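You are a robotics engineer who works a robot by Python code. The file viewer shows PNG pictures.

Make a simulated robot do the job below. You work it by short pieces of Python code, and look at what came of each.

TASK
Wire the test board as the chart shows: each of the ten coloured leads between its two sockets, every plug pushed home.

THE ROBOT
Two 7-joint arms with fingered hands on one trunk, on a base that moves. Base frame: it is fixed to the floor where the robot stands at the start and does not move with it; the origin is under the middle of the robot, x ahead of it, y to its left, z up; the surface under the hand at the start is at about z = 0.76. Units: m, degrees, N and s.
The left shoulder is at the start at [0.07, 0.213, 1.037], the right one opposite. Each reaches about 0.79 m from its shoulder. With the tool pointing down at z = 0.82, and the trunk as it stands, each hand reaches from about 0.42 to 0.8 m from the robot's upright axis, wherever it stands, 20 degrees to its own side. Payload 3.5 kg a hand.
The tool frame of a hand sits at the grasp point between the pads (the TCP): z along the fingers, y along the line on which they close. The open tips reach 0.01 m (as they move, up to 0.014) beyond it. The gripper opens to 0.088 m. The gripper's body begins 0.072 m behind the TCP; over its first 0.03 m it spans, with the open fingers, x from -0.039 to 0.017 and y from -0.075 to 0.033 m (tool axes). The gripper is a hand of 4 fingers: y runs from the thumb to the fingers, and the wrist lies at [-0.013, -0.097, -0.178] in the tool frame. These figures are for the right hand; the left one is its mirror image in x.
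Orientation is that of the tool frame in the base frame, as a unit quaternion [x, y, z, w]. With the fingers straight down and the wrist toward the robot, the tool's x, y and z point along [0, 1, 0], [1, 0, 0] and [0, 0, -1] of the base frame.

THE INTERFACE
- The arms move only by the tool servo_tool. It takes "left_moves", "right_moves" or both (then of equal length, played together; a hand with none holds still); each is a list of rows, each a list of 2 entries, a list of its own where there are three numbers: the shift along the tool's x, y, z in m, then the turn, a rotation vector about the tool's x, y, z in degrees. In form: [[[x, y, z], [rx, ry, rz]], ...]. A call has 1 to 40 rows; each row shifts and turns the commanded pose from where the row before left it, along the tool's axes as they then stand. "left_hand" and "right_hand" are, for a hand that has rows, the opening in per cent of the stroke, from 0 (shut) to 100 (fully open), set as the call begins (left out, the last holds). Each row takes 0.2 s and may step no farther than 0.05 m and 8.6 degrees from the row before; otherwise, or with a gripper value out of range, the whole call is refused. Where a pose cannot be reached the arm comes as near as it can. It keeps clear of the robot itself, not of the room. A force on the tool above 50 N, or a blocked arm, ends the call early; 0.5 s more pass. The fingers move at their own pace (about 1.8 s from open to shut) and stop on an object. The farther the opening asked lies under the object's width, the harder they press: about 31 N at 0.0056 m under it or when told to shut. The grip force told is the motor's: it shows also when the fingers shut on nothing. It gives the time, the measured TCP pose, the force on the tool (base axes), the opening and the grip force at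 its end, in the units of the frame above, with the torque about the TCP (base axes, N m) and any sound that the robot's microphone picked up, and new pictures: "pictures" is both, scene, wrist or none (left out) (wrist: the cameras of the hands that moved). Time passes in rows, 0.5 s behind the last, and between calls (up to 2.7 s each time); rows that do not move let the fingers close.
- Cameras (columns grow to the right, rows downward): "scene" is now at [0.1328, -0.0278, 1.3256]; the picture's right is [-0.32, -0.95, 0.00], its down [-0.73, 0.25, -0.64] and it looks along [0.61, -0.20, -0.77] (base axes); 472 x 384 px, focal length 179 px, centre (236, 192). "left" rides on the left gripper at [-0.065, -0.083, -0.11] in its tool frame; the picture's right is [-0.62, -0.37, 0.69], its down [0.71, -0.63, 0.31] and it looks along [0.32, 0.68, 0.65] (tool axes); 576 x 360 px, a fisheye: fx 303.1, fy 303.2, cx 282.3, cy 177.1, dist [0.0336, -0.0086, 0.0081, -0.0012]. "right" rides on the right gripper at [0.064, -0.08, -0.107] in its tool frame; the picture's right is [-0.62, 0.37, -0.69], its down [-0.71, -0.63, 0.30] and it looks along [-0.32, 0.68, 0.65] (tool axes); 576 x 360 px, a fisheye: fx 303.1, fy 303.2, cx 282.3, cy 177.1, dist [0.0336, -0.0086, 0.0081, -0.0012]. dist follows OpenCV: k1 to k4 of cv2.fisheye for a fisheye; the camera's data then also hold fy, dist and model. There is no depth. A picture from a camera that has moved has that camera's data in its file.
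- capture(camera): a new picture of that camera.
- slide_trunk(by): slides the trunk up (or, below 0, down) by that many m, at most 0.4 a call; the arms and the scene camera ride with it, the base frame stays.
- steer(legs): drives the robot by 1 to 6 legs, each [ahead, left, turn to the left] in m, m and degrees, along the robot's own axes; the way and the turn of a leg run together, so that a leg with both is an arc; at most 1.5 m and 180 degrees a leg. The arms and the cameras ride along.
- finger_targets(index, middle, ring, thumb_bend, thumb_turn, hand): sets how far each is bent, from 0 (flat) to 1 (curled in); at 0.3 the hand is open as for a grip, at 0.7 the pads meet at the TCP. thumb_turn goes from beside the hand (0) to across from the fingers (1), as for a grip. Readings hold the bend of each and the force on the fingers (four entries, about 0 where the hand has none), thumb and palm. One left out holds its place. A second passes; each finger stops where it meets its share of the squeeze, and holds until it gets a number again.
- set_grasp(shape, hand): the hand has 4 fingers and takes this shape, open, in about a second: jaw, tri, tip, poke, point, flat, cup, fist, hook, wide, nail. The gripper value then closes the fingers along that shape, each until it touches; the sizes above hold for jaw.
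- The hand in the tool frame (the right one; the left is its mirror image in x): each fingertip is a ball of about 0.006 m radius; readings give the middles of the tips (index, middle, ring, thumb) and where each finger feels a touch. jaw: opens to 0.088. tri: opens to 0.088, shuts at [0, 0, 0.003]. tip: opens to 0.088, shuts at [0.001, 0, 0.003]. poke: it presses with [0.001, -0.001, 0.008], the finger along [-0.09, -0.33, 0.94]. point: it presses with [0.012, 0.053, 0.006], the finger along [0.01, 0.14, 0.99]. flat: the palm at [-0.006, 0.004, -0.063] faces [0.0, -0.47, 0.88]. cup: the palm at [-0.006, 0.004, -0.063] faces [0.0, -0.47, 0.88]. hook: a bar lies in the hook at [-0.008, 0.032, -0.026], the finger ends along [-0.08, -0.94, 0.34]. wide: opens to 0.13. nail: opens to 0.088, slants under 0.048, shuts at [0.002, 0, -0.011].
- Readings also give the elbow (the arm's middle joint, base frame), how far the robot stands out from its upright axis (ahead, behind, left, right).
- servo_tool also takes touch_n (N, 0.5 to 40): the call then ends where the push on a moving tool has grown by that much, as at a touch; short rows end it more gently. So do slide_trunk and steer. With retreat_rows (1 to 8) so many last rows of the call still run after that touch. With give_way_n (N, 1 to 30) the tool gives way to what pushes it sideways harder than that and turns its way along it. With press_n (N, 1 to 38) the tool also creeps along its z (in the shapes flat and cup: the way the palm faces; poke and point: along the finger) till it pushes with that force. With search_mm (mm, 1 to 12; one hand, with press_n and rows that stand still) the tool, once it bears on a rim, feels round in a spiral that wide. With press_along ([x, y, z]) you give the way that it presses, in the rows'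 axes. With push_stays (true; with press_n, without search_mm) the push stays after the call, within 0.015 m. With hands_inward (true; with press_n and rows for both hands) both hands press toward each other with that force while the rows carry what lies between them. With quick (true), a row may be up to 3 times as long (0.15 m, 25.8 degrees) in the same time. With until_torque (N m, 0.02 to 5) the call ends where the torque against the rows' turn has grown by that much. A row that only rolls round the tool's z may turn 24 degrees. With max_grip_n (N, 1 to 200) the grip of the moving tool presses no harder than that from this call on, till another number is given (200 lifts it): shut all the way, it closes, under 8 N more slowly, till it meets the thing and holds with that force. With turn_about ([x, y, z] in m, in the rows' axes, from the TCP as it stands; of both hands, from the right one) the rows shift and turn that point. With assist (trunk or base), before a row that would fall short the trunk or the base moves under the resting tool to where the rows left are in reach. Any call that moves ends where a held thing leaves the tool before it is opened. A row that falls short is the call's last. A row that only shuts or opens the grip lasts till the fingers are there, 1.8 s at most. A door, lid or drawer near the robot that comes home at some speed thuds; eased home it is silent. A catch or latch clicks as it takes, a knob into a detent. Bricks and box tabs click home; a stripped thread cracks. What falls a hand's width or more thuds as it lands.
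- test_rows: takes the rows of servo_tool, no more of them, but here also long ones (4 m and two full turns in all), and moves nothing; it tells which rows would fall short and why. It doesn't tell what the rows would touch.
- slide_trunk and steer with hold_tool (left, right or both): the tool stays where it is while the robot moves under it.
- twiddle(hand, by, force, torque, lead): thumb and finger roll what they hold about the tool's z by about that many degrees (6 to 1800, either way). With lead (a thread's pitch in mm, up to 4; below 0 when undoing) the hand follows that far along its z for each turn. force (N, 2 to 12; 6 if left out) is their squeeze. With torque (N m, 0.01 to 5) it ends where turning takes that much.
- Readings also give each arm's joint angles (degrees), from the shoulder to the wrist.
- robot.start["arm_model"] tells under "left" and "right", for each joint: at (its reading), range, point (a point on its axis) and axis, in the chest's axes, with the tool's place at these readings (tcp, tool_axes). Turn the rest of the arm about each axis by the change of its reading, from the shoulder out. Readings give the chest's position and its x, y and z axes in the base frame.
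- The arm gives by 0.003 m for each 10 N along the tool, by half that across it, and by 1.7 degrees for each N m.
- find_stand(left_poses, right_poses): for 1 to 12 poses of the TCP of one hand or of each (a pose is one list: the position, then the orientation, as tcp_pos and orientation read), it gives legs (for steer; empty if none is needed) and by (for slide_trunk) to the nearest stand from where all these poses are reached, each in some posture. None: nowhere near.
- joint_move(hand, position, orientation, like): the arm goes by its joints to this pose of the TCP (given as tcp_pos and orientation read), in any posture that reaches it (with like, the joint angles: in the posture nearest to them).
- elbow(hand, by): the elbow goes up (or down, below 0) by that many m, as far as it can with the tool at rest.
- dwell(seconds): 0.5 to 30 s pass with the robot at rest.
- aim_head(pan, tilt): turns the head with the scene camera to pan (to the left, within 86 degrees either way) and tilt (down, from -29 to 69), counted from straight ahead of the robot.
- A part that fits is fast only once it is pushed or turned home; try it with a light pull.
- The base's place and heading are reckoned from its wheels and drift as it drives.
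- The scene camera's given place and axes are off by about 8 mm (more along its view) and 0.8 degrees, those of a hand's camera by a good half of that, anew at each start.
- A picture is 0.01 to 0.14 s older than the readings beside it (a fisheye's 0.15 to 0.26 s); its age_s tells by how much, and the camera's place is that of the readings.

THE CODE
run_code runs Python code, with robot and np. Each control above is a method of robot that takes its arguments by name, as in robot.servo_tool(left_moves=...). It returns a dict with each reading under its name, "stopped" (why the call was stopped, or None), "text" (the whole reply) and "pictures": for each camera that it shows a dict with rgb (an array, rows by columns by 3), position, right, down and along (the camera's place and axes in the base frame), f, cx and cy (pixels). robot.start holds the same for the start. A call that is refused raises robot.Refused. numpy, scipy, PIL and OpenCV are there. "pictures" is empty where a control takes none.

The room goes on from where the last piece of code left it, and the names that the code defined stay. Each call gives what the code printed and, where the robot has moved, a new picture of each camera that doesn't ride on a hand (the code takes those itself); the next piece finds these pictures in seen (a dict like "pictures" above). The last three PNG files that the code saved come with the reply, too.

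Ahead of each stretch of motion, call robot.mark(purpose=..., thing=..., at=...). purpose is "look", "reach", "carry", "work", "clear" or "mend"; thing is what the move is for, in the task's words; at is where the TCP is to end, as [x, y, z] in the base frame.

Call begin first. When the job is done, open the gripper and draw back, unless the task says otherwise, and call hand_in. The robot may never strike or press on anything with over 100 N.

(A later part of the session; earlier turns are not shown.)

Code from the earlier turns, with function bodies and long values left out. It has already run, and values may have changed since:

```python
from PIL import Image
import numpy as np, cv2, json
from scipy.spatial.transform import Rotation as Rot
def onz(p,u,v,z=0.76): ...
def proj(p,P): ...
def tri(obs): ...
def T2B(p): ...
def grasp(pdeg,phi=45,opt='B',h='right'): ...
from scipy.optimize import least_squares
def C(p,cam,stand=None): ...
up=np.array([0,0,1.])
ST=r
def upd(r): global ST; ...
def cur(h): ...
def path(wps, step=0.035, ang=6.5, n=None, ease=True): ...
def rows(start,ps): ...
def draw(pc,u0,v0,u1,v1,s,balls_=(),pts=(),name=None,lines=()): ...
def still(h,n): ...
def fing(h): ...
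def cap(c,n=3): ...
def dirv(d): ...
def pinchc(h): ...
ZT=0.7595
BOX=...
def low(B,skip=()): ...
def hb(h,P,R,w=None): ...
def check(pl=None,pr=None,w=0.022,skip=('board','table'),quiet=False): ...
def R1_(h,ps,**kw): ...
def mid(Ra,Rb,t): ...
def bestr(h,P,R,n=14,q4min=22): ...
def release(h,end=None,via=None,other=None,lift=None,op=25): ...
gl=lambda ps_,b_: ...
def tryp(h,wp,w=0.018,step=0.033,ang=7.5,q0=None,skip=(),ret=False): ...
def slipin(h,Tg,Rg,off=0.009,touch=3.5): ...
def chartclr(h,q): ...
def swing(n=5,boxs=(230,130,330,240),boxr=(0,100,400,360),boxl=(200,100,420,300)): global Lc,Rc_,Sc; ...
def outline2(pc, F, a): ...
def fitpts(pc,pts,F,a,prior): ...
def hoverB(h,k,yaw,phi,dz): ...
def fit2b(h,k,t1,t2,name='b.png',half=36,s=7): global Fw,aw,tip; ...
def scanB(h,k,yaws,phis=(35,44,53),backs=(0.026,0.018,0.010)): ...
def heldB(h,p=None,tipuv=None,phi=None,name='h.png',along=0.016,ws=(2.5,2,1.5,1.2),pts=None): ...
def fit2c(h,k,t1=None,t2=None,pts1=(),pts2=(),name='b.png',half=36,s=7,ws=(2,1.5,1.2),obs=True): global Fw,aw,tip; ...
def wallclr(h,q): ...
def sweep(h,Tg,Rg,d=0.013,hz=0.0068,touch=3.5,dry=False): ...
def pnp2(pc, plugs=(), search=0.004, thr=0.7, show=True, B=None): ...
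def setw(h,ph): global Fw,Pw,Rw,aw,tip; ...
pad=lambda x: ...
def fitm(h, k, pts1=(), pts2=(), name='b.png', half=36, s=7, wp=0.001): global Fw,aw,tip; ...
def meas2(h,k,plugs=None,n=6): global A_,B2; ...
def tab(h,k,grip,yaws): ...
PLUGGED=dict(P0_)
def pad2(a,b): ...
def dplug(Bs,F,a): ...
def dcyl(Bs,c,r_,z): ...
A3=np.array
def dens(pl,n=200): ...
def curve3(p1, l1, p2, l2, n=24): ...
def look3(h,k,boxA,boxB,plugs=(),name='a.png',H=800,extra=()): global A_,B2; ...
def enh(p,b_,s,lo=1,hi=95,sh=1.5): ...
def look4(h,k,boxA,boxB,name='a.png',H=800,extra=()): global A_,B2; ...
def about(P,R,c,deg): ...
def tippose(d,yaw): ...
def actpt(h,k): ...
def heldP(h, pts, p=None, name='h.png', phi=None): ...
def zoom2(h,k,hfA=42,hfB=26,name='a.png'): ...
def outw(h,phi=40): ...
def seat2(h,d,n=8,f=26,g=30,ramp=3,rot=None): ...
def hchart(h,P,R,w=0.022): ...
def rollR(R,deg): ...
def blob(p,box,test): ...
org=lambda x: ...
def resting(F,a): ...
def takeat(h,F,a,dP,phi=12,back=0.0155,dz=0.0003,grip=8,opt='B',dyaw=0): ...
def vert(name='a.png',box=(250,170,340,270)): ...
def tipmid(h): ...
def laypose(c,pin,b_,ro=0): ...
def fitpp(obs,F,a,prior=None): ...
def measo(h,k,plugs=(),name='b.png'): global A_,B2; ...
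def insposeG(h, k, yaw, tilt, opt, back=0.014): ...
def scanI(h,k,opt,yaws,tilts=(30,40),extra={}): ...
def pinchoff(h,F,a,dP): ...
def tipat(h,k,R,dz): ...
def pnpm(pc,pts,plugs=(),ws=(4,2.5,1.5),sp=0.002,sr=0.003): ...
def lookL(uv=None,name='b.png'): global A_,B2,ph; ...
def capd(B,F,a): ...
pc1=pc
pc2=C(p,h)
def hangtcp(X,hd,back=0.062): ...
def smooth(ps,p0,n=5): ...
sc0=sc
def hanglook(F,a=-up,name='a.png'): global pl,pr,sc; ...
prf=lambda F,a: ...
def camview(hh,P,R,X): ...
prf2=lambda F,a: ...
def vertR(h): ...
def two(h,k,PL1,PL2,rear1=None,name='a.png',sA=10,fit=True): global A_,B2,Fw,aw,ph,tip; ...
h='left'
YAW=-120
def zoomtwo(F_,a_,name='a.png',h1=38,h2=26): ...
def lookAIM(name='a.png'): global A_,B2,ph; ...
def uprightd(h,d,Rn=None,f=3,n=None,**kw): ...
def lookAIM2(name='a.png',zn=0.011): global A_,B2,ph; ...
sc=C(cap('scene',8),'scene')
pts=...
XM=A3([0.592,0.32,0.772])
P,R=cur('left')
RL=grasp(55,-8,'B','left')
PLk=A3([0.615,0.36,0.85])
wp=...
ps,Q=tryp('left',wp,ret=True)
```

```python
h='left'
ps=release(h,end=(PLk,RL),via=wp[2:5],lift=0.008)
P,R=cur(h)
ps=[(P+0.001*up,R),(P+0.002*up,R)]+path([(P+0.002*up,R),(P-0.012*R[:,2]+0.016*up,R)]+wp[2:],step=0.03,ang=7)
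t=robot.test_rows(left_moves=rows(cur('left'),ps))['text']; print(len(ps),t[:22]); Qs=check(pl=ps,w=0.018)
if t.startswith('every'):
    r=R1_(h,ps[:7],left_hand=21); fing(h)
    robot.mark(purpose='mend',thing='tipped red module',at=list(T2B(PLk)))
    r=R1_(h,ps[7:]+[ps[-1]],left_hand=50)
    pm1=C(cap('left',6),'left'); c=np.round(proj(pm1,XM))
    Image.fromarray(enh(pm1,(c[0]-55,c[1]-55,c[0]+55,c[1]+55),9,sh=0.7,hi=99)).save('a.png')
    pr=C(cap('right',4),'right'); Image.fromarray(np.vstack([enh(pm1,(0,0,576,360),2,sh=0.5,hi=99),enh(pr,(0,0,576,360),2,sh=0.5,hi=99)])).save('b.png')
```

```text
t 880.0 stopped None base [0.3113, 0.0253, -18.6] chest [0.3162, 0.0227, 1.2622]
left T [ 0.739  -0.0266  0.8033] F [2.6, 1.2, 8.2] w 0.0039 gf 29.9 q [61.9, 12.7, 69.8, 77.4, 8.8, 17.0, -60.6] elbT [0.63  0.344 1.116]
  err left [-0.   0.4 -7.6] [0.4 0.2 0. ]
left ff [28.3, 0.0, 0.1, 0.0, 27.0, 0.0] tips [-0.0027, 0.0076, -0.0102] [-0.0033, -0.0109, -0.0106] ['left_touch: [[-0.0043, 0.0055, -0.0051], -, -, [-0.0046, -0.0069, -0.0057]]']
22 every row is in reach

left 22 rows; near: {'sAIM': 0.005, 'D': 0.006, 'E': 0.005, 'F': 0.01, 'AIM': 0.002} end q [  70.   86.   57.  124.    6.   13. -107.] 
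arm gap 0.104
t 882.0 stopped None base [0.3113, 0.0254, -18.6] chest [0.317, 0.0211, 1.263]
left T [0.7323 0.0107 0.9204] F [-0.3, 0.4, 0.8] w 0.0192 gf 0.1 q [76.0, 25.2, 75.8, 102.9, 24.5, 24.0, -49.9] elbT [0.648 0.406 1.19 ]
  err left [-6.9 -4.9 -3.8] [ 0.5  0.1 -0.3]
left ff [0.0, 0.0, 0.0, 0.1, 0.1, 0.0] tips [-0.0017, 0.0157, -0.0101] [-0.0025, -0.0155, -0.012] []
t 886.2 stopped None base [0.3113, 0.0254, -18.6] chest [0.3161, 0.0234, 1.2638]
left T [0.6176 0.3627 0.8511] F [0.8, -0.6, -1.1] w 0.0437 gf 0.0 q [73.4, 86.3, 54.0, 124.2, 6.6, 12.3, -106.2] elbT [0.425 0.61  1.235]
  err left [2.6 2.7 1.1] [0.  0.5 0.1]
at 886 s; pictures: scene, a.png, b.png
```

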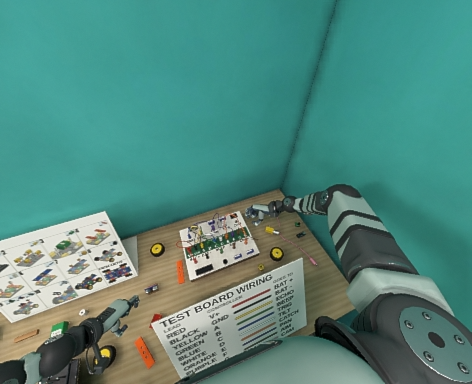

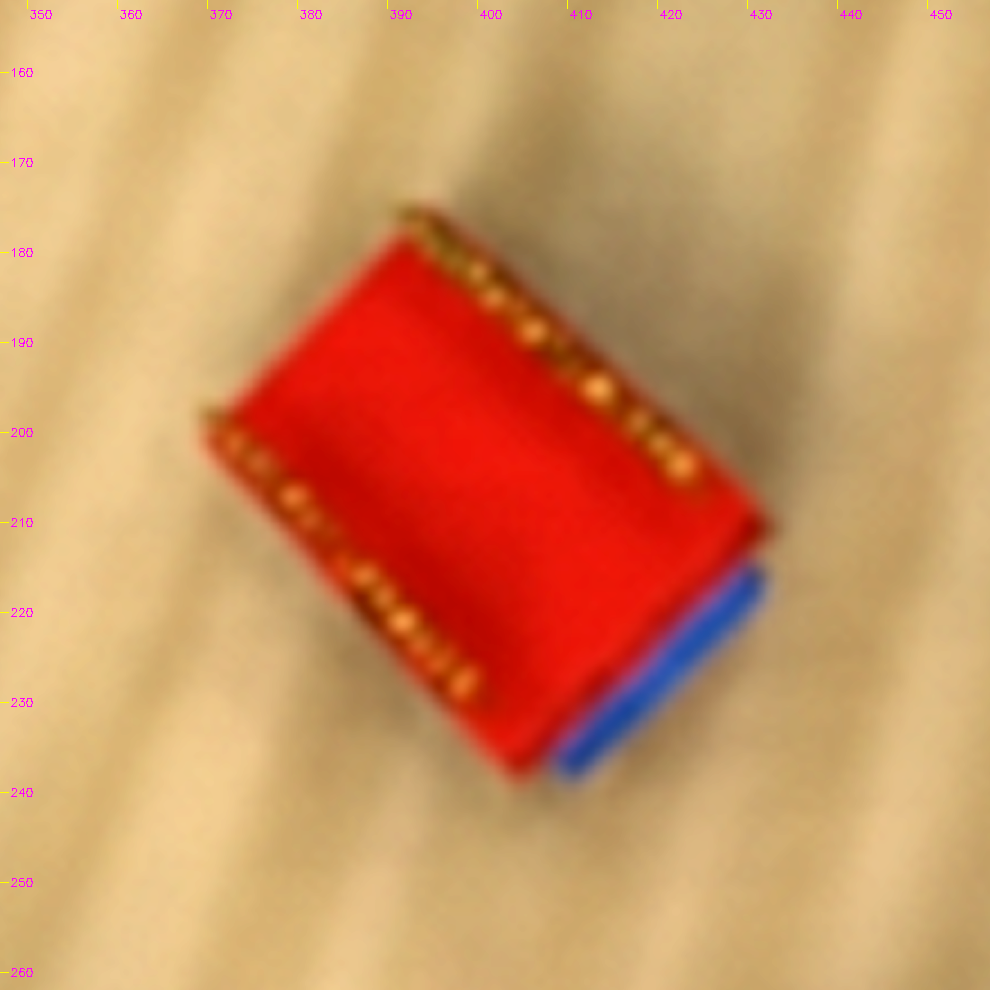

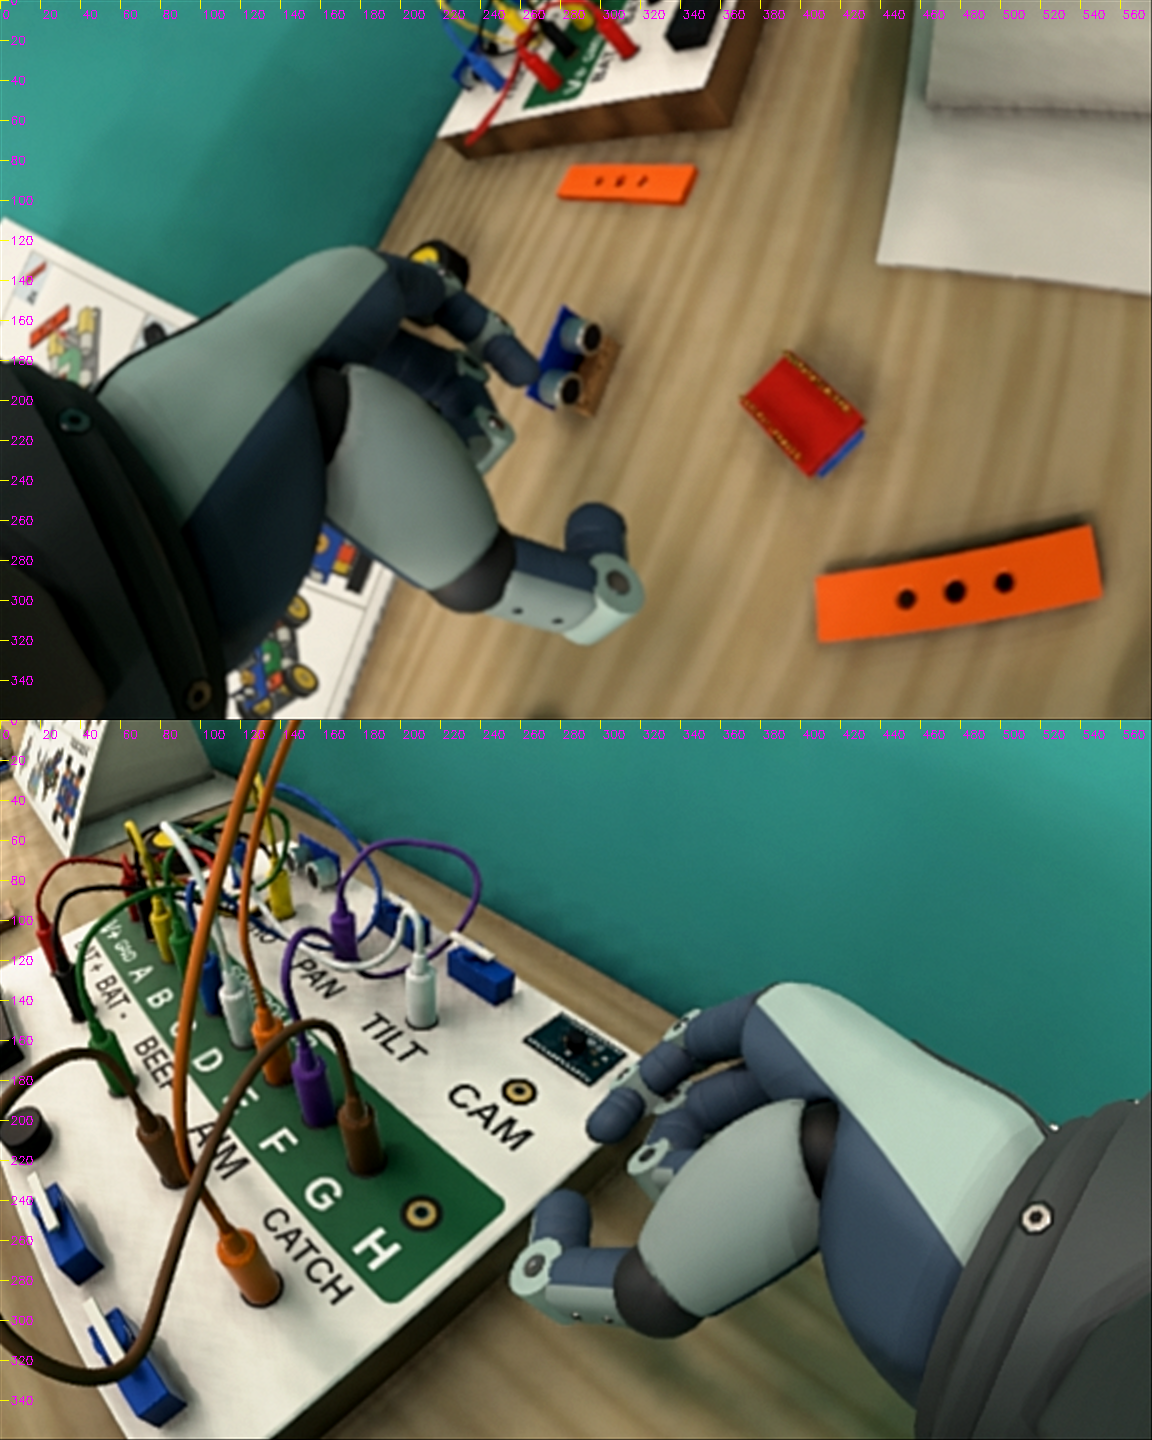

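```python
sc=C(cap('scene',8),'scene')
def modpts(x):
    Rm=Rot.from_rotvec(x[3:6]).as_matrix(); return lambda p_: x[:3]+Rm@(np.array(p_)*1e-3)
def modlines(x):
    f=modpts(x); L_=[]
    for (x0,x1,y0,y1,z0,z1) in ((-20,20,-13,13,6.5,13),(11.5,19.7,-11,11,13,22.3)):
        for z in (z0,z1): L_.append([f((a,b,z)) for a,b in ((x0,y0),(x1,y0),(x1,y1),(x0,y1),(x0,y0))])
        for a in (x0,x1):
            for b in (y0,y1): L_.append([f((a,b,z0)),f((a,b,z1))])
    for b in (-11.5,11.5): L_.append([f((-17,b,6.5)),f((-17,b,0)),f((17,b,0)),f((17,b,6.5))])
    return L_
R0=Rot.from_euler('z',150,degrees=True)*Rot.from_euler('x',180,degrees=True)
ob=[(pm1,(20,13,6.5),(431,209)),(pm1,(20,-13,6.5),(403.5,237.5)),(pm1,(-20,13,6.5),(394.5,175.5)),(pm1,(-20,-13,6.5),(369.3,200)),(pm1,(19.7,11,22.3),(432.3,217)),(pm1,(19.7,-11,22.3),(410.5,239))]
def fitmod(ob,x0,zmin=True):
    def res(x):
        f=modpts(x); o=[(proj(p_,f(l))-np.array(uv))/0.6 for p_,l,uv in ob]
        if zmin: o.append([(min(q[2] for ln in modlines(x) for q in ln)-ZT)/0.001])
        return np.concatenate(o)
    s=least_squares(res,x0,x_scale=[1e-3]*3+[0.05]*3); Rm=Rot.from_rotvec(s.x[3:]).as_matrix()
    print('org',np.round(s.x[:3],4),'x',np.round(Rm[:,0],3),'yaw %.1f'%np.degrees(np.arctan2(Rm[1,0],Rm[0,0])),'z',np.round(Rm[:,2],3),np.round(s.fun*0.6,1)); return s.x
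for sg in (1,-1):
    xm_=fitmod([(p_,(l[0],sg*l[1],l[2]),uv) for p_,l,uv in ob],np.r_[0.592,0.32,0.782,R0.as_rotvec()])
    if sg==1: xa=xm_
    else: xb=xm_
```

```text
org [0.5975 0.3174 0.7659] x [-0.723  0.411 -0.555] yaw 150.4 z [-0.475  0.288  0.832] [-0.1  3.1  2.1 -0.  -1.7 -2.4 -1.6 -1.1  1.2 -0.4 -0.1  0.7 -1.9]
org [0.5938 0.3197 0.7816] x [-0.865  0.502 -0.003] yaw 149.9 z [-0.001 -0.009 -1.   ] [-0.2  0.5  0.1 -0.8 -0.8 -0.6 -0.  -0.2  0.4  0.8  0.6  0.3 -0.2]
at 886 s; pictures: none, as the robot has not moved
```

```python
xm=xb; fm=modpts(xm); cM=fm((14,0,9.75)); print('pinch',cM)
for nm,uv,z in (('wheel',(103.5,356),0.785),('gear',(101,325),0.77),('white1',(82,312),0.775),('white2',(79,334),0.775),('strip a',(139,339),0.762),('strip b',(151,366),0.762)): print(nm,np.round(onz(sc,*uv,z),3))
X=onz(sc,103.5,356,0.785); BOX['wheelL']=(X[0]-0.035,X[0]+0.035,X[1]-0.035,X[1]+0.035,0.787)
print(ST['left_bend'],ST['left_fingertips'])
PNm=np.array([-0.002,-0.001,-0.0108])
for hd,ti in ((-30,40),(-30,30),(-30,20),(-30,10)):
    Rg=grasp(hd,ti,'B','left'); Tg=cM-Rg@PNm; b=bestr('left',Tg,Rg,n=8); lo=low(hb('left',Tg,Rg,0.036),('redmod',)); ms=sorted(lo,key=lambda x:lo[x][0])[:3]
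    print(hd,ti,np.round(b[0],3),b[1] if b[1] is None else np.round(b[1]),hchart('left',Tg,Rg,0.036),[(m,round(lo[m][0]*1e3,1),lo[m][1]) for m in ms])
    P,R=cur('left'); ps,Q=tryp('left',[(P,R),(Tg+0.04*up,Rg),(Tg,Rg)],w=0.036,skip=('redmod',),ret=True)
    print('   ',robot.test_rows(left_moves=rows(cur('left'),ps))['text'][:260].split('\n')[0])
for hd,ti in ((90,-42),(90,-30),(75,-42)):
    Rg=grasp(hd,ti,'B','left'); Tg=A3([0.623,0.3365,ZT+0.00975])-Rg@PNm; b=bestr('left',Tg,Rg,n=8); lo=low(hb('left',Tg,Rg,0.036),('redmod',)); ms=sorted(lo,key=lambda x:lo[x][0])[:3]
    print(hd,ti,np.round(b[0],3),b[1] if b[1] is None else np.round(b[1]),hchart('left',Tg,Rg,0.036),[(m,round(lo[m][0]*1e3,1),lo[m][1]) for m in ms])
```

```text
pinch [0.58171598 0.32659441 0.7717559 ]
wheel [0.557 0.477 0.785]
gear [0.65 0.5  0.77]
white1 [0.715 0.563 0.775]
white2 [0.648 0.564 0.775]
strip a [0.564 0.381 0.762]
strip b [0.481 0.349 0.762]
[0.57, 0.93, 0.95, 0.38, 1.0] [[0.0002, 0.0287, -0.0109], [0.0071, -0.004, -0.0397], [0.0217, -0.0057, -0.0465], [0.0008, -0.0289, -0.0114]]
-30 40 0.124 [ 65.  62.  33. 101. -22. -19. 166.] (0.037, 26) [('wheelL', 4.4, 12), ('table', 4.9, 17), ('jig', 53.5, 12)]
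16 rows {'chart': 0.043} {'table': 0.005, 'wheelL': 0.004} end [  69.   22.  -21.   92.  -81.    4. -168.] lim [ 80.  44.  93.  19.   1. 103.   1.] dq 26 IKERR 0.002
    every row is in reach
-30 30 0.115 [  77.   24.  -16.   98.  -65.   -2. -162.] (0.037, 26) [('table', 5.2, 17), ('wheelL', 24.1, 12), ('jig', 58.4, 12)]
15 rows {'chart': 0.043} {'table': 0.005} end [  80.   37.   -3.  100.  -47.   -9. -170.] lim [ 77.  60.  93.  20.  37. 104.   1.] dq 29 
    every row is in reach
-30 20 0.107 [  80.   16.  -21.   98.  -62.   -2. -149.] (0.035, 29) [('table', 5.3, 17), ('wheelL', 42.2, 12), ('jig', 68.4, 12)]
15 rows {'chart': 0.042} {'table': 0.005} end [  83.   48.   15.  103.  -16.  -14. -171.] lim [ 76.  61.  93.  20.  68. 101.   1.] dq 24 
    every row is in reach
-30 10 0.101 [  82.    9.  -24.   97.  -60.   -5. -136.] (0.033, 29) [('table', 5.4, 17), ('wheelL', 57.9, 12), ('sonar2', 79.4, 17)]
14 rows {'chart': 0.04} {'table': 0.005} end [  77.   55.   38.  101.   12.  -17. -171.] lim [90. 62. 93. 20. 60. 98.  1.] dq 8 
    every row is in reach
90 -42 0.139 [ 53.  58.  34.  93. -51.   4. -58.] (0.075, 17) [('table', 1.1, 44), ('sonar2', 18.0, 29), ('wheelL', 23.3, 1)]
90 -30 0.12 [ 59.  59.  32. 103. -44.  17. -69.] (0.06, 12) [('table', 2.7, 17), ('sonar2', 18.0, 29), ('wheelL', 42.9, 2)]
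75 -42 0.153 [ 54.  60.  42.  89. -37. -13. -65.] (0.086, 17) [('table', 1.1, 44), ('sonar2', 15.2, 29), ('wheelL', 19.7, 1)]
at 886 s; pictures: scene
```

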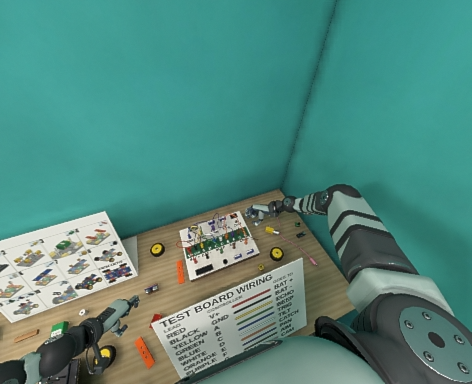

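```python
Rg=grasp(-24,30,'B','left'); Tg=cM-Rg@PNm; P,R=cur('left')
ps,Q=tryp('left',[(P,R),(Tg+0.055*up+np.array([0.008,0.01,0]),mid(R,Rg,0.75)),(Tg+0.03*up,Rg)],w=0.036,skip=('redmod',),ang=6,ret=True); print(np.round(Q))
t=robot.test_rows(left_moves=rows(cur('left'),ps))['text']; print(t[:22])
if t.startswith('every'):
    robot.mark(purpose='mend',thing='tipped red module',at=list(T2B(Tg)))
    r=R1_('left',ps+[ps[-1]],left_hand=40)
    pm2=C(cap('left',6),'left'); c=np.round(proj(pm2,XM))
    Image.fromarray(np.hstack([draw(pm2,c[0]-60,c[1]-60,c[0]+60,c[1]+60,6,lines=modlines(xm),pts=[cM]),enh(pm2,(c[0]-60,c[1]-60,c[0]+60,c[1]+60),6,sh=0.7,hi=99)])).save('a.png')
```

```text
16 rows {'chart': 0.043} {} end [  87.   41.   -5.  109.  -46.   -5. -171.] lim [ 81.  61.  93.  20.  38. 104.   1.] dq 28 
[[  73.   86.   54.  124.    6.   11. -109.]
 [  73.   86.   53.  124.    5.   10. -115.]
 [  72.   85.   53.  123.    3.    8. -121.]
 [  72.   85.   52.  123.    2.    6. -127.]
 [  71.   84.   52.  122.    1.    4. -133.]
 [  71.   84.   51.  122.    1.    2. -138.]
 [  70.   83.   51.  121.    0.    0. -144.]
 [  70.   82.   50.  120.   -0.   -1. -150.]
 [  70.   81.   50.  119.   -1.   -3. -155.]
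 [  69.   80.   49.  118.   -1.   -5. -160.]
 [  69.   79.   49.  117.   -1.   -6. -166.]
 [  69.   77.   48.  116.   -1.   -7. -171.]
 [  87.   67.   20.  115.  -15.   -8. -171.]
 [  89.   56.    7.  113.  -28.   -8. -171.]
 [  88.   46.   -1.  110.  -40.   -6. -171.]
 [  87.   41.   -5.  109.  -46.   -5. -171.]]
every row is in reach

t 890.1 stopped None base [0.3113, 0.0254, -18.6] chest [0.3163, 0.0236, 1.261]
left T [0.5896 0.3238 0.7934] F [-0.2, 0.3, -0.4] w 0.0347 gf 0.0 q [87.5, 44.4, -2.4, 110.2, -42.0, -6.3, -173.3] elbT [0.59  0.515 1.225]
  err left [ 1.8  1.  -0. ] [ 0.  -0.4 -0. ]
at 890 s; pictures: scene, a.png
```

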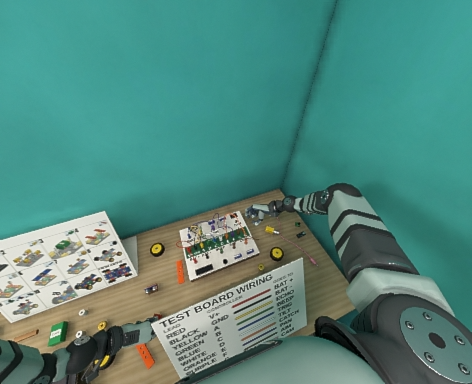

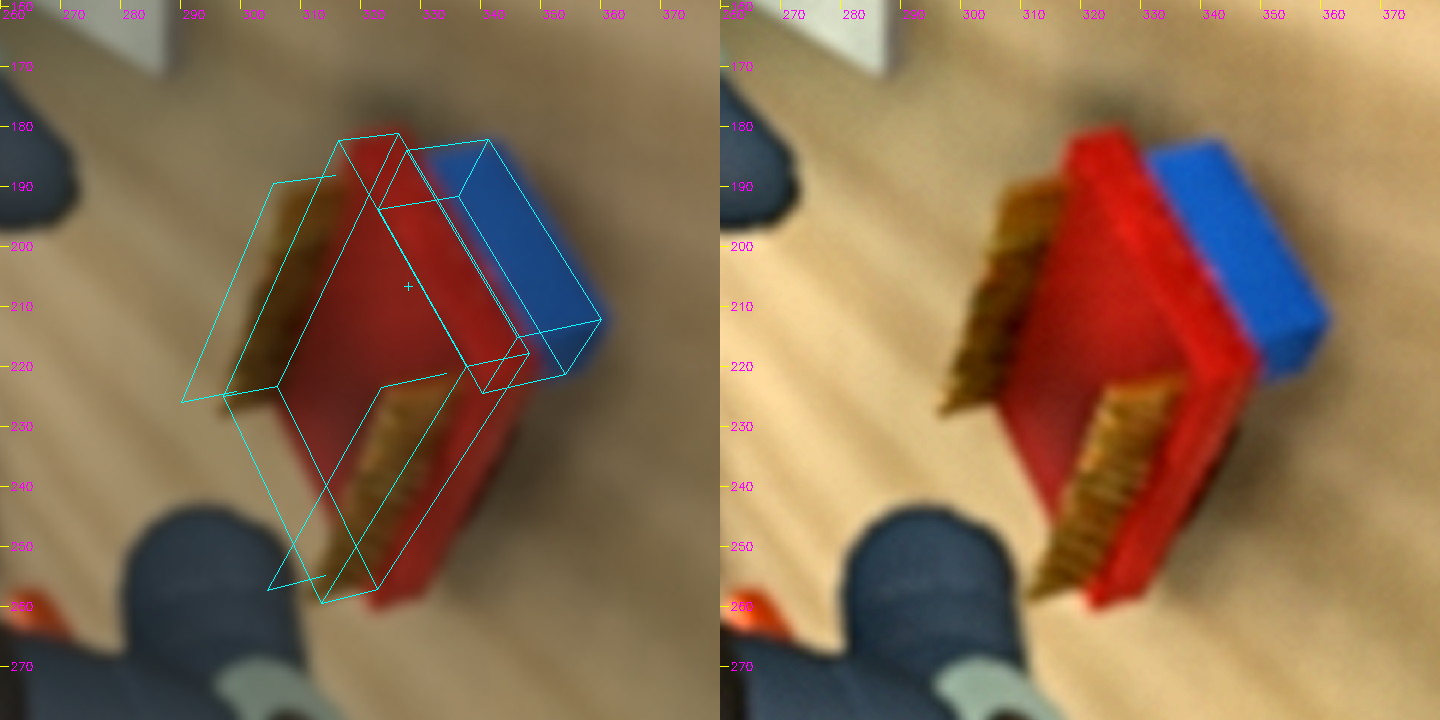

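```python
ob1=[(p_,(l[0],-l[1],l[2]),uv) for p_,l,uv in ob]
f=modpts(xm); print([np.round(proj(pm2,f(l))) for l in ((20,13,6.5),(20,-13,6.5),(-20,13,6.5),(-20,-13,6.5))])
sg=1 if proj(pm2,f((20,13,6.5)))[1]>200 else -1
ob2=[(pm2,(20,-13*sg,6.5),(317.5,182)),(pm2,(20,13*sg,6.5),(341,223.5)),(pm2,(-20,13*sg,6.5),(322,260.5)),(pm2,(-20,-13*sg,6.5),(305.5,226)),(pm2,(19.7,-11*sg,22.3),(342.5,182.5)),(pm2,(19.7,11*sg,22.3),(362,212))]
x2=fitmod(ob2,xm); x12=fitmod(ob1+ob2,xm)
for x_ in (x2,x12): print(np.round(modpts(x_)((14,0,9.75)),4))
Image.fromarray(draw(pm2,c[0]-60,c[1]-60,c[0]+60,c[1]+60,6,lines=modlines(x12),pts=[modpts(x12)((14,0,9.75))])).save('a.png')
```

```text
[array([338., 220.]), array([316., 182.]), array([314., 259.]), array([297., 225.])]
org [0.5946 0.3222 0.78  ] x [-0.861  0.496  0.117] yaw 150.1 z [-0.111  0.042 -0.993] [-0.3  2.3 -1.4 -1.  -0.  -0.2 -0.9 -0.1  1.1 -1.   1.5 -0.1 -0.3]
org [0.596  0.3188 0.778 ] x [-0.864  0.496  0.085] yaw 150.1 z [-0.084  0.023 -0.996] [-1.8 -0.3 -0.9 -1.7 -0.6  1.2  1.1  1.3  0.4  1.   0.9  0.6  0.5  2.6
 -1.1 -1.9 -1.1 -1.2 -1.7 -0.3  0.9 -0.1  0.7 -0.1 -1.8]
[0.5814 0.3296 0.772 ]
[0.5831 0.326  0.7694]
at 890 s; pictures: a.png
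```

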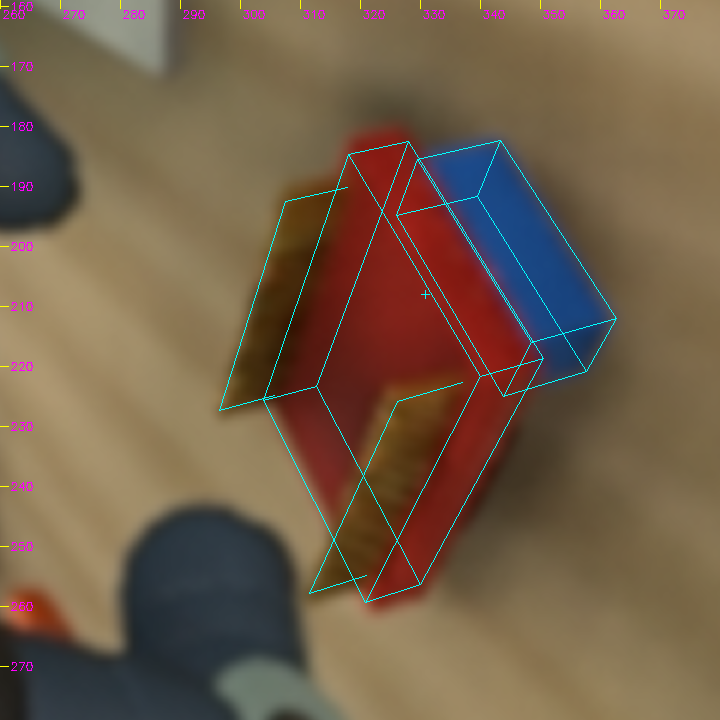

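```python
cM=A3([0.5826,0.3277,0.7715]); Tg=cM-Rg@PNm; P,R=cur('left')
ps=path([(P,R),(Tg+0.014*up,Rg),(Tg,Rg)],step=0.005,ease=False)+[(Tg,Rg)]
r=R1_('left',ps,touch_n=2.5); fing('left')
pm3=C(cap('left',6),'left'); P,R=cur('left'); T_=[P+R@np.array(ST['left_fingertips'][i]) for i in (0,3)]; c=np.round(proj(pm3,cM))
Image.fromarray(np.hstack([draw(pm3,c[0]-60,c[1]-60,c[0]+60,c[1]+60,6,lines=[T_],pts=T_+[cM]),enh(pm3,(c[0]-60,c[1]-60,c[0]+60,c[1]+60),6,sh=0.7,hi=99)])).save('a.png')
```

```text
t 891.9 stopped None base [0.3113, 0.0254, -18.6] chest [0.3164, 0.0233, 1.261]
left T [0.5867 0.3231 0.7609] F [1.3, 0.5, 1.5] w 0.0347 gf 0.1 q [79.3, 42.9, 2.2, 103.2, -43.2, -6.5, -171.4] elbT [0.591 0.508 1.191]
  err left [-2.  -0.8 -2.2] [0.1 0.2 0.1]
left ff [0.0, 0.3, 0.0, 0.0, 0.0, 0.0] tips [-0.0014, 0.0233, -0.0098] [-0.0008, -0.024, -0.0113] ['left_touch: [-, [0.0051, 0.0084, -0.0212], -, -]']
at 892 s; pictures: scene, a.png
```

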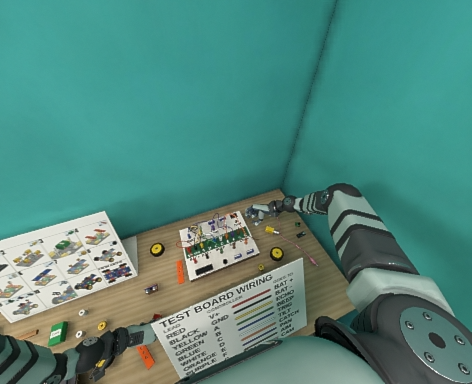

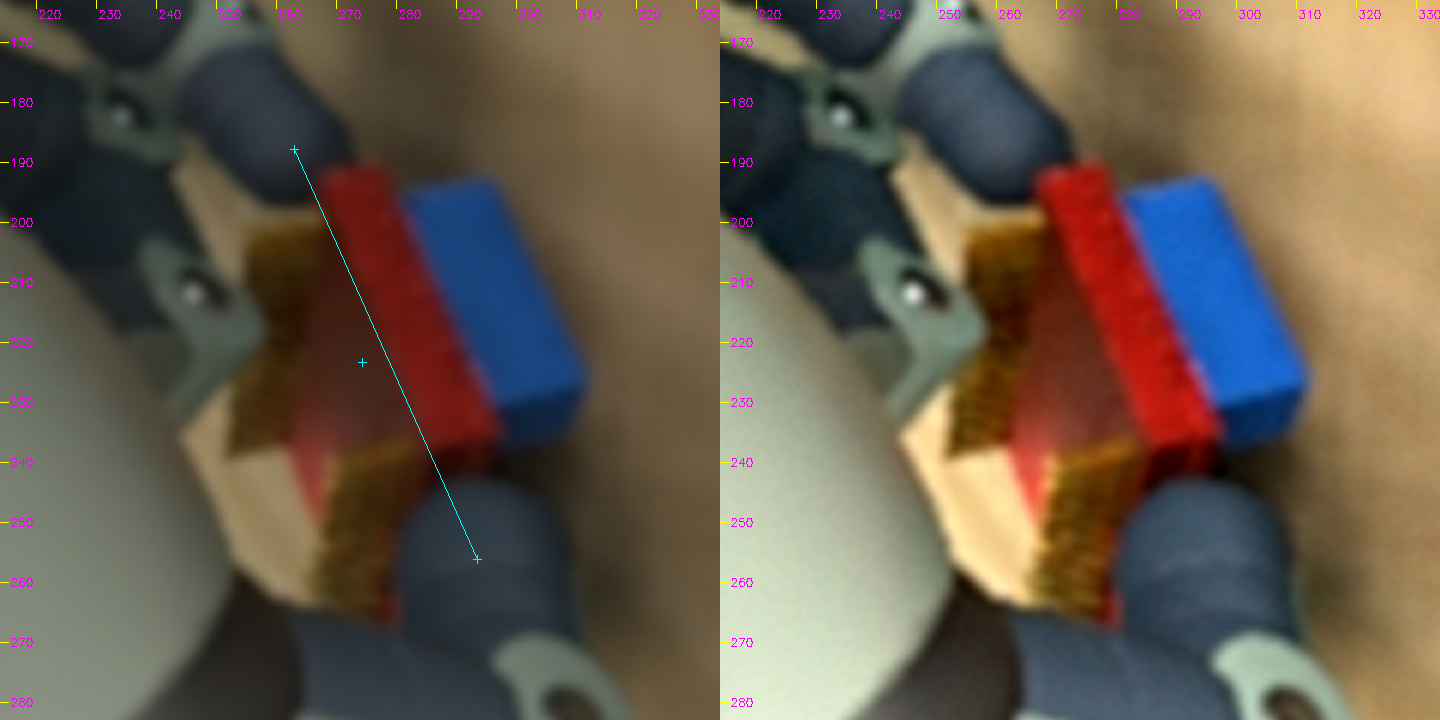

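```python
ob3=[(pm3,(20,-13.3*sg,6.5),(266.5,192.5)),(pm3,(20,13.3*sg,6.5),(286,237)),(pm3,(-20,13.3*sg,6.5),(278,267.5)),(pm3,(-20,-13.3*sg,6.5),(261.5,238)),(pm3,(19.7,-11*sg,22.3),(296,192.5)),(pm3,(19.7,11*sg,22.3),(312.5,226))]
x3=fitmod(ob3,x12); Rm=Rot.from_rotvec(x3[3:]).as_matrix()
for t_ in T_: print(np.round(Rm.T@(t_-x3[:3])*1e3,1))
```

```text
org [0.596  0.3168 0.7746] x [-0.852  0.506  0.135] yaw 149.3 z [-0.128  0.05  -0.991] [-0.1  1.9 -0.8 -0.2 -1.   4.2  0.5 -3.5 -0.1 -0.9  0.5 -1.2 -3.4]
[ 13.6 -23.    8.4]
[19.6 23.9  6.5]
at 892 s; pictures: none, as the robot has not moved
```

```python
def fitshape(obs_sets,x0s):
    def sh(l,d): return (np.sign(l[0])*d[0] if abs(l[0])==20 else d[0]-0.3, np.sign(l[1])*(d[1] if abs(l[1])>12 else d[2]), 6.5 if l[2]<10 else d[3])
    def res(x):
        d=x[:4]; o=[(d-np.array([20,13.3,11,22.3]))/np.array([0.7,0.7,0.7,0.7])]
        for i,ob_ in enumerate(obs_sets):
            f=modpts(x[4+6*i:10+6*i]); o+=[(proj(p_,f(sh(l,d)))-np.array(uv))/0.6 for p_,l,uv in ob_]
        return np.concatenate(o)
    s=least_squares(res,np.r_[20,13.3,11,22.3,np.concatenate(x0s)],x_scale=[1]*4+([1e-3]*3+[0.05]*3)*len(x0s)); print('dims',np.round(s.x[:4],1),'res',np.round(s.fun[4:]*0.6,1)); return s.x[:4],[s.x[4+6*i:10+6*i] for i in range(len(x0s))]
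dm,xs=fitshape([ob1,ob2,ob3],[xm,x2,x3])
for x_ in xs:
    Rm=Rot.from_rotvec(x_[3:]).as_matrix(); print(np.round(x_[:3],4),np.round(Rm[:,0],3),np.round(Rm[:,2],3))
for t_ in T_: print(np.round(Rm.T@(t_-xs[2][:3])*1e3,1))
```

```text
dims [20.2 13.4 11.2 21.7] res [-0.   0.4  0.  -0.6 -0.4 -0.5  0.1  0.2  0.   0.5  0.3 -0.   0.1  1.7
 -0.8 -0.9  0.3  0.2 -0.7 -0.4  0.5 -0.8  0.6  0.3  1.   2.2  0.4 -0.8
 -0.7  3.5  0.7 -3.5 -1.  -0.3 -0.4 -1.1]
[0.5953 0.3186 0.7772] [-0.865  0.502 -0.009] [ 0.004 -0.012 -1.   ]
[0.5952 0.3208 0.7789] [-0.863  0.492  0.113] [-0.102  0.047 -0.994]
[0.5979 0.3134 0.7727] [-0.854  0.506  0.122] [-0.12   0.037 -0.992]
[ 17.2 -21.    6.8]
[23.2 25.9  4.5]
at 892 s; pictures: none, as the robot has not moved
```

```python
r=upd(robot.finger_targets(middle=1.0,ring=1.0,hand='left'))
P,R=cur('left'); d=0.0036*dirv(-30)-0.0013*up+0.0012*dirv(240)
r=R1_('left',[(P+0.6*d,R),(P+d,R)]); fing('left')
pm3=C(cap('left',6),'left'); P,R=cur('left'); T_=[P+R@np.array(ST['left_fingertips'][i]) for i in (0,3)]; im1=draw(pm3,c[0]-60,c[1]-60,c[0]+60,c[1]+60,6,lines=[T_],pts=T_)
Image.fromarray(im1).save('a.png'); print(P+R@PNm)
```

```text
t 893.5 stopped None base [0.3113, 0.0254, -18.6] chest [0.3165, 0.0231, 1.261]
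left T [0.59   0.3187 0.7611] F [-0.2, 0.9, 0.0] w 0.0328 gf 0.0 q [79.2, 42.4, 2.7, 102.8, -43.0, -6.2, -170.7] elbT [0.593 0.508 1.195]
  err left [ 0.7 -1.4  1.2] [0. 0. 0.]
left ff [0.1, 0.1, 0.0, 0.1, 0.0, 0.0] tips [-0.0014, 0.0233, -0.0098] [-0.0008, -0.024, -0.0113] []
[0.58386244 0.32249839 0.76947978]
at 894 s; pictures: scene, a.png
```

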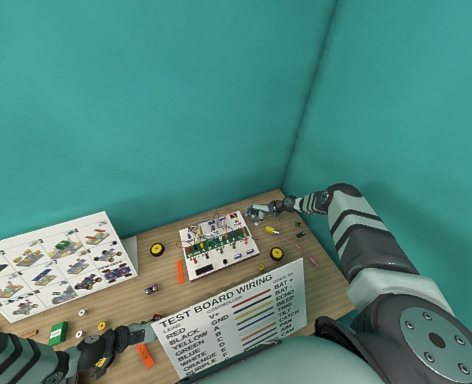

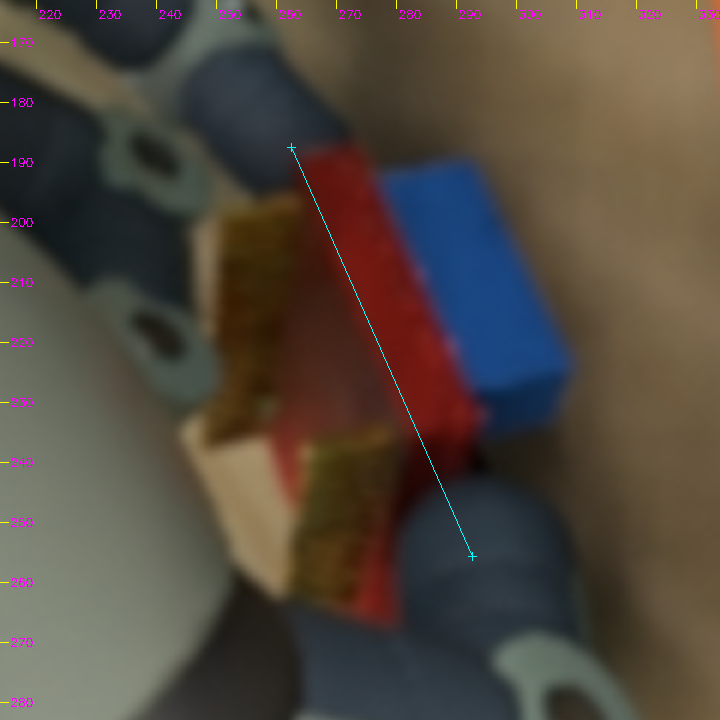

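```python
r=R1_('left',still('left',2),left_hand=0,max_grip_n=5); fing('left'); print(ST['left_bend'])
def modlook(name='a.png'):
    global pm3,T_
    pm3=C(cap('left',6),'left'); P,R=cur('left'); T_=[P+R@np.array(ST['left_fingertips'][i]) for i in (0,3)]
    Image.fromarray(np.hstack([draw(pm3,215,150,375,310,4.5,lines=[T_],pts=T_),enh(pm3,(215,150,375,310),4.5,sh=0.7,hi=99)])).save(name)
modlook()
```

```text
t 894.8 stopped None base [0.3113, 0.0254, -18.6] chest [0.3164, 0.0232, 1.261]
left T [0.59   0.3187 0.7611] F [0.6, -0.4, -0.1] w 0.0221 gf 4.6 q [79.2, 42.4, 2.7, 102.8, -43.0, -6.2, -170.8] elbT [0.593 0.508 1.195]
  err left [0. 0. 0.] [0. 0. 0.]
left ff [3.8, 0.2, 0.0, 0.0, 3.7, 0.0] tips [-0.0017, 0.0158, -0.0112] [-0.0014, -0.0195, -0.0121] ['left_touch: [[-0.0007, 0.012, -0.0121], -, -, [-0.0017, -0.0153, -0.0122]]']
[0.71, 0.95, 0.97, 0.5, 1.0]
at 895 s; pictures: scene, a.png
```

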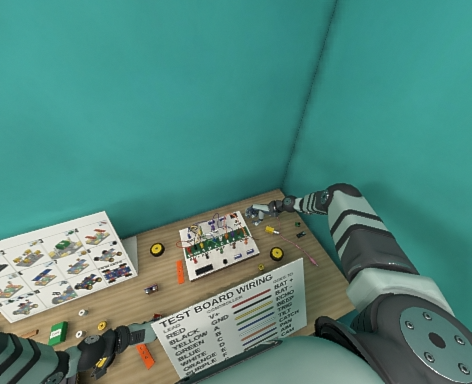

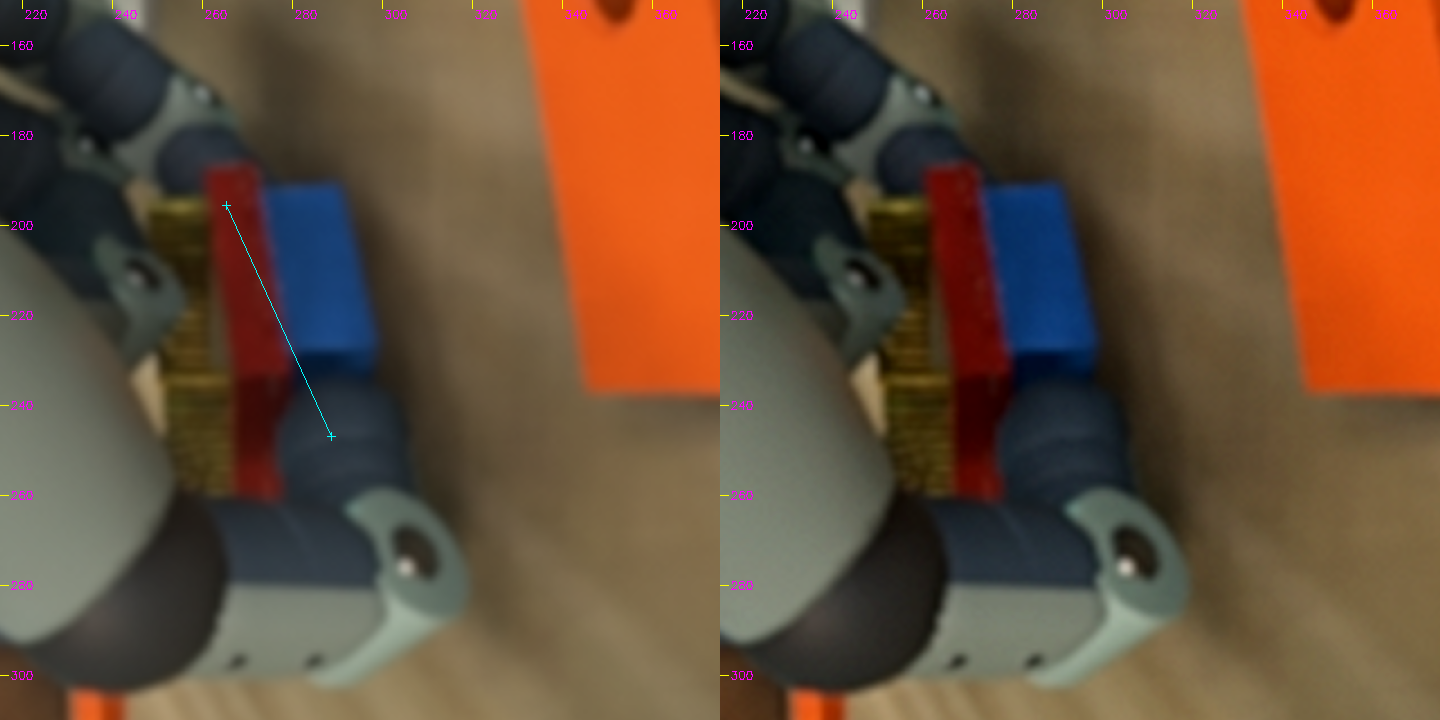

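```python
ob4=[(pm3,(20.2,-13.4*sg,6.5),(260.5,187.3)),(pm3,(20.2,13.4*sg,6.5),(266,233.5)),(pm3,(20.2,-13.4*sg,13),(272,186)),(pm3,(20.2,13.4*sg,13),(279,232)),(pm3,(19.9,-11.2*sg,21.7),(290.5,191)),(pm3,(19.9,11.2*sg,21.7),(298.5,227.5)),(pm3,(17,-11.5*sg,0),(248,194.5)),(pm3,(17,11.5*sg,0),(251,234.5))]
def res(x):
    f=modpts(x); Rm=Rot.from_rotvec(x[3:]).as_matrix(); m=Rm.T@((T_[0]+T_[1])/2-x[:3])
    return np.concatenate([(proj(p_,f(l))-np.array(uv))/0.6 for p_,l,uv in ob4]+[[m[1]/0.001]]+[[(proj(pm3,f((-15,13.4*sg,6.5)))[0]-267)/0.6,(proj(pm3,f((-15,13.4*sg,13)))[0]-277.5)/0.6]])
s=least_squares(res,x3,x_scale=[1e-3]*3+[0.05]*3); x4=s.x; Rm=Rot.from_rotvec(x4[3:]).as_matrix(); print(np.round(x4[:3],4),np.round(Rm.T,3),np.round(s.fun*0.6,1))
for t_ in T_: print(np.round(Rm.T@(t_-x4[:3])*1e3,1))
print('lowest',min(q[2] for ln in modlines(x4) for q in ln)-ZT)
Image.fromarray(draw(pm3,215,150,375,310,5,lines=modlines(x4))).save('a.png')
```

```text
[0.5944 0.3133 0.7803] [[-0.845  0.492  0.209]
 [ 0.53   0.821  0.213]
 [-0.067  0.291 -0.955]] [-0.2  0.3 -0.6  0.1  1.2  0.7  0.7  0.3  0.3 -1.9 -0.6 -0.7 -0.   1.
 -0.   0.3  0.4 -1.   0.3]
[  9.3 -16.5   9.2]
[13.5 17.8 16.8]
lowest -0.0003960380300779276
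at 895 s; pictures: a.png
```

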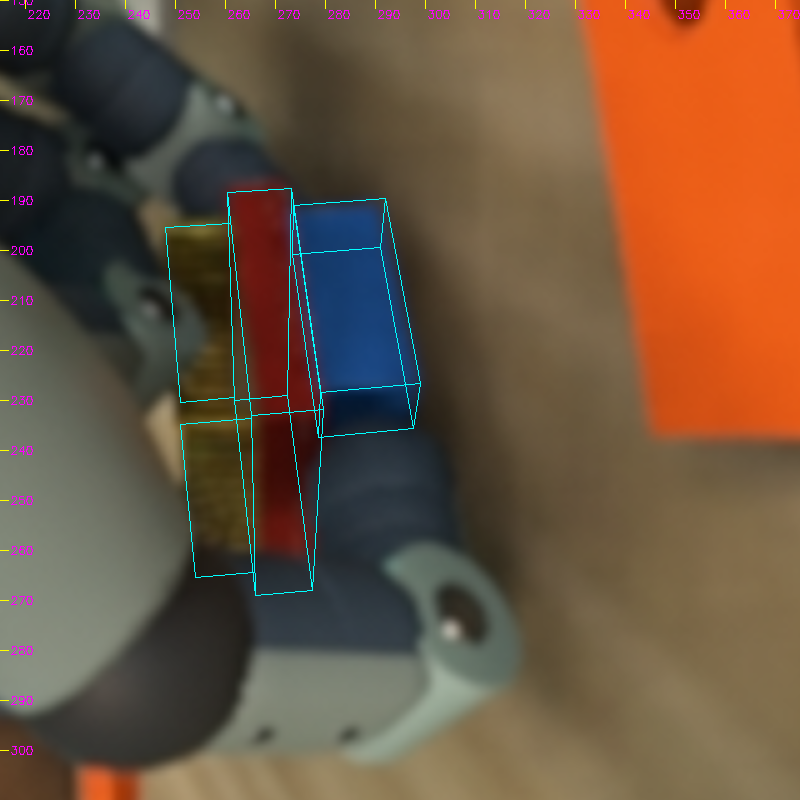

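```python
P,R=cur('left'); cT=pinchc('left'); MOD=(R.T@(x4[:3]-P),R.T@Rm)
def modw(P_,R_): return np.r_[P_+R_@MOD[0],Rot.from_matrix(R_@MOD[1]).as_rotvec()]
def lowest(x_): return min(q[2] for ln in modlines(x_) for q in ln)-ZT
c0=P+R@cT; RS=grasp(88,-46,'B','left'); cS=A3([0.623,0.293,ZT+0.042])
def pose_(c_,R_): return (c_-R_@cT,R_)
wp=[(P,R),pose_(c0+0.012*up,R),pose_(c0+np.array([0.012,0.004,0.045]),grasp(8,10,'B','left')),pose_(A3([0.612,0.315,ZT+0.062]),grasp(48,-20,'B','left')),pose_(cS+0.008*up+np.array([0,0.003,0]),grasp(80,-42,'B','left')),pose_(cS,RS)]
ps,Q=tryp('left',wp,w=0.028,skip=('redmod',),ang=6.5,step=0.012,ret=True); print(np.round(Q[::2])); Qs=check(pl=ps,w=0.028,skip=('redmod',))
print([round(lowest(modw(*p_))*1e3) for p_ in ps]); print(np.round((RS@MOD[1]).T,2))
t=robot.test_rows(left_moves=rows(cur('left'),ps))['text']; print(len(ps),t[:22],min(hchart('left',*p_,0.028)[0] for p_ in ps))
```

```text
23 rows {'chart': 0.037} {'table': 0.01} end [ 60.  56.  29. 102. -51.   6. -60.] lim [ 75.  66. 118.  27.  33. 109.   1.] dq 7 
[[  81.   43.    2.  105.  -42.   -6. -171.]
 [  86.   44.    1.  110.  -39.   -2. -163.]
 [  91.   46.    1.  114.  -35.    2. -152.]
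 [  95.   47.    1.  117.  -31.    6. -139.]
 [  95.   48.    3.  116.  -29.    5. -126.]
 [  95.   50.    5.  115.  -27.    3. -113.]
 [  94.   52.    7.  113.  -26.    2. -101.]
 [  92.   53.   10.  112.  -25.    1.  -89.]
 [  86.   56.   14.  110.  -30.    0.  -81.]
 [  78.   58.   20.  107.  -36.    1.  -73.]
 [  69.   58.   25.  105.  -43.    3.  -64.]
 [  60.   56.   29.  102.  -51.    6.  -60.]]
left 23 rows; near: {'chart': 0.037, 'table': 0.01} end q [ 60.  56.  29. 102. -51.   6. -60.] 
arm gap 0.286
[7, 16, 24, 29, 33, 36, 37, 38, 38, 38, 37, 37, 36, 35, 34, 33, 31, 28, 25, 22, 18, 13, 10]
[[-0.11 -0.03  0.99]
 [-0.96  0.28 -0.1 ]
 [-0.27 -0.96 -0.06]]
23 every row is in reach
 0.028
at 895 s; pictures: scene
```

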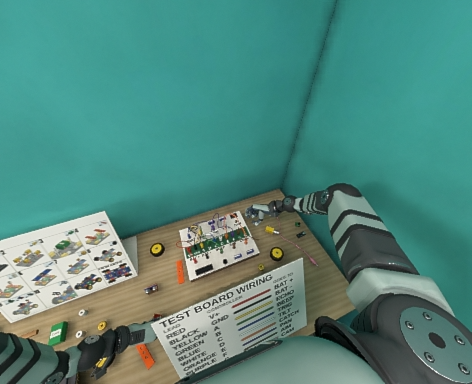

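```python
robot.mark(purpose='mend',thing='turn the red module back onto its pins',at=list(T2B(ps[-1][0])))
r=R1_('left',ps); fing('left'); modlook()
x_=modw(*cur('left')); Image.fromarray(draw(pm3,215,150,375,310,5,lines=modlines(x_))).save('b.png')
```

```text
t 899.9 stopped None base [0.3113, 0.0254, -18.6] chest [0.3161, 0.0234, 1.2607]
left T [0.6253 0.2885 0.7907] F [-0.7, -0.8, 0.2] w 0.0203 gf 4.7 q [60.2, 56.2, 28.5, 101.9, -51.7, 6.2, -59.9] elbT [0.525 0.547 1.154]
  err left [ 0.7  2.9 -1.6] [0.1 0.1 0.1]
left ff [4.4, 0.0, 0.0, 0.1, 4.4, 0.0] tips [-0.0024, 0.015, -0.011] [-0.0015, -0.0172, -0.0124] ['left_touch: [[-0.0021, 0.0115, -0.0108], -, -, [-0.003, -0.0151, -0.0144]]']
at 900 s; pictures: scene, a.png, b.png
```

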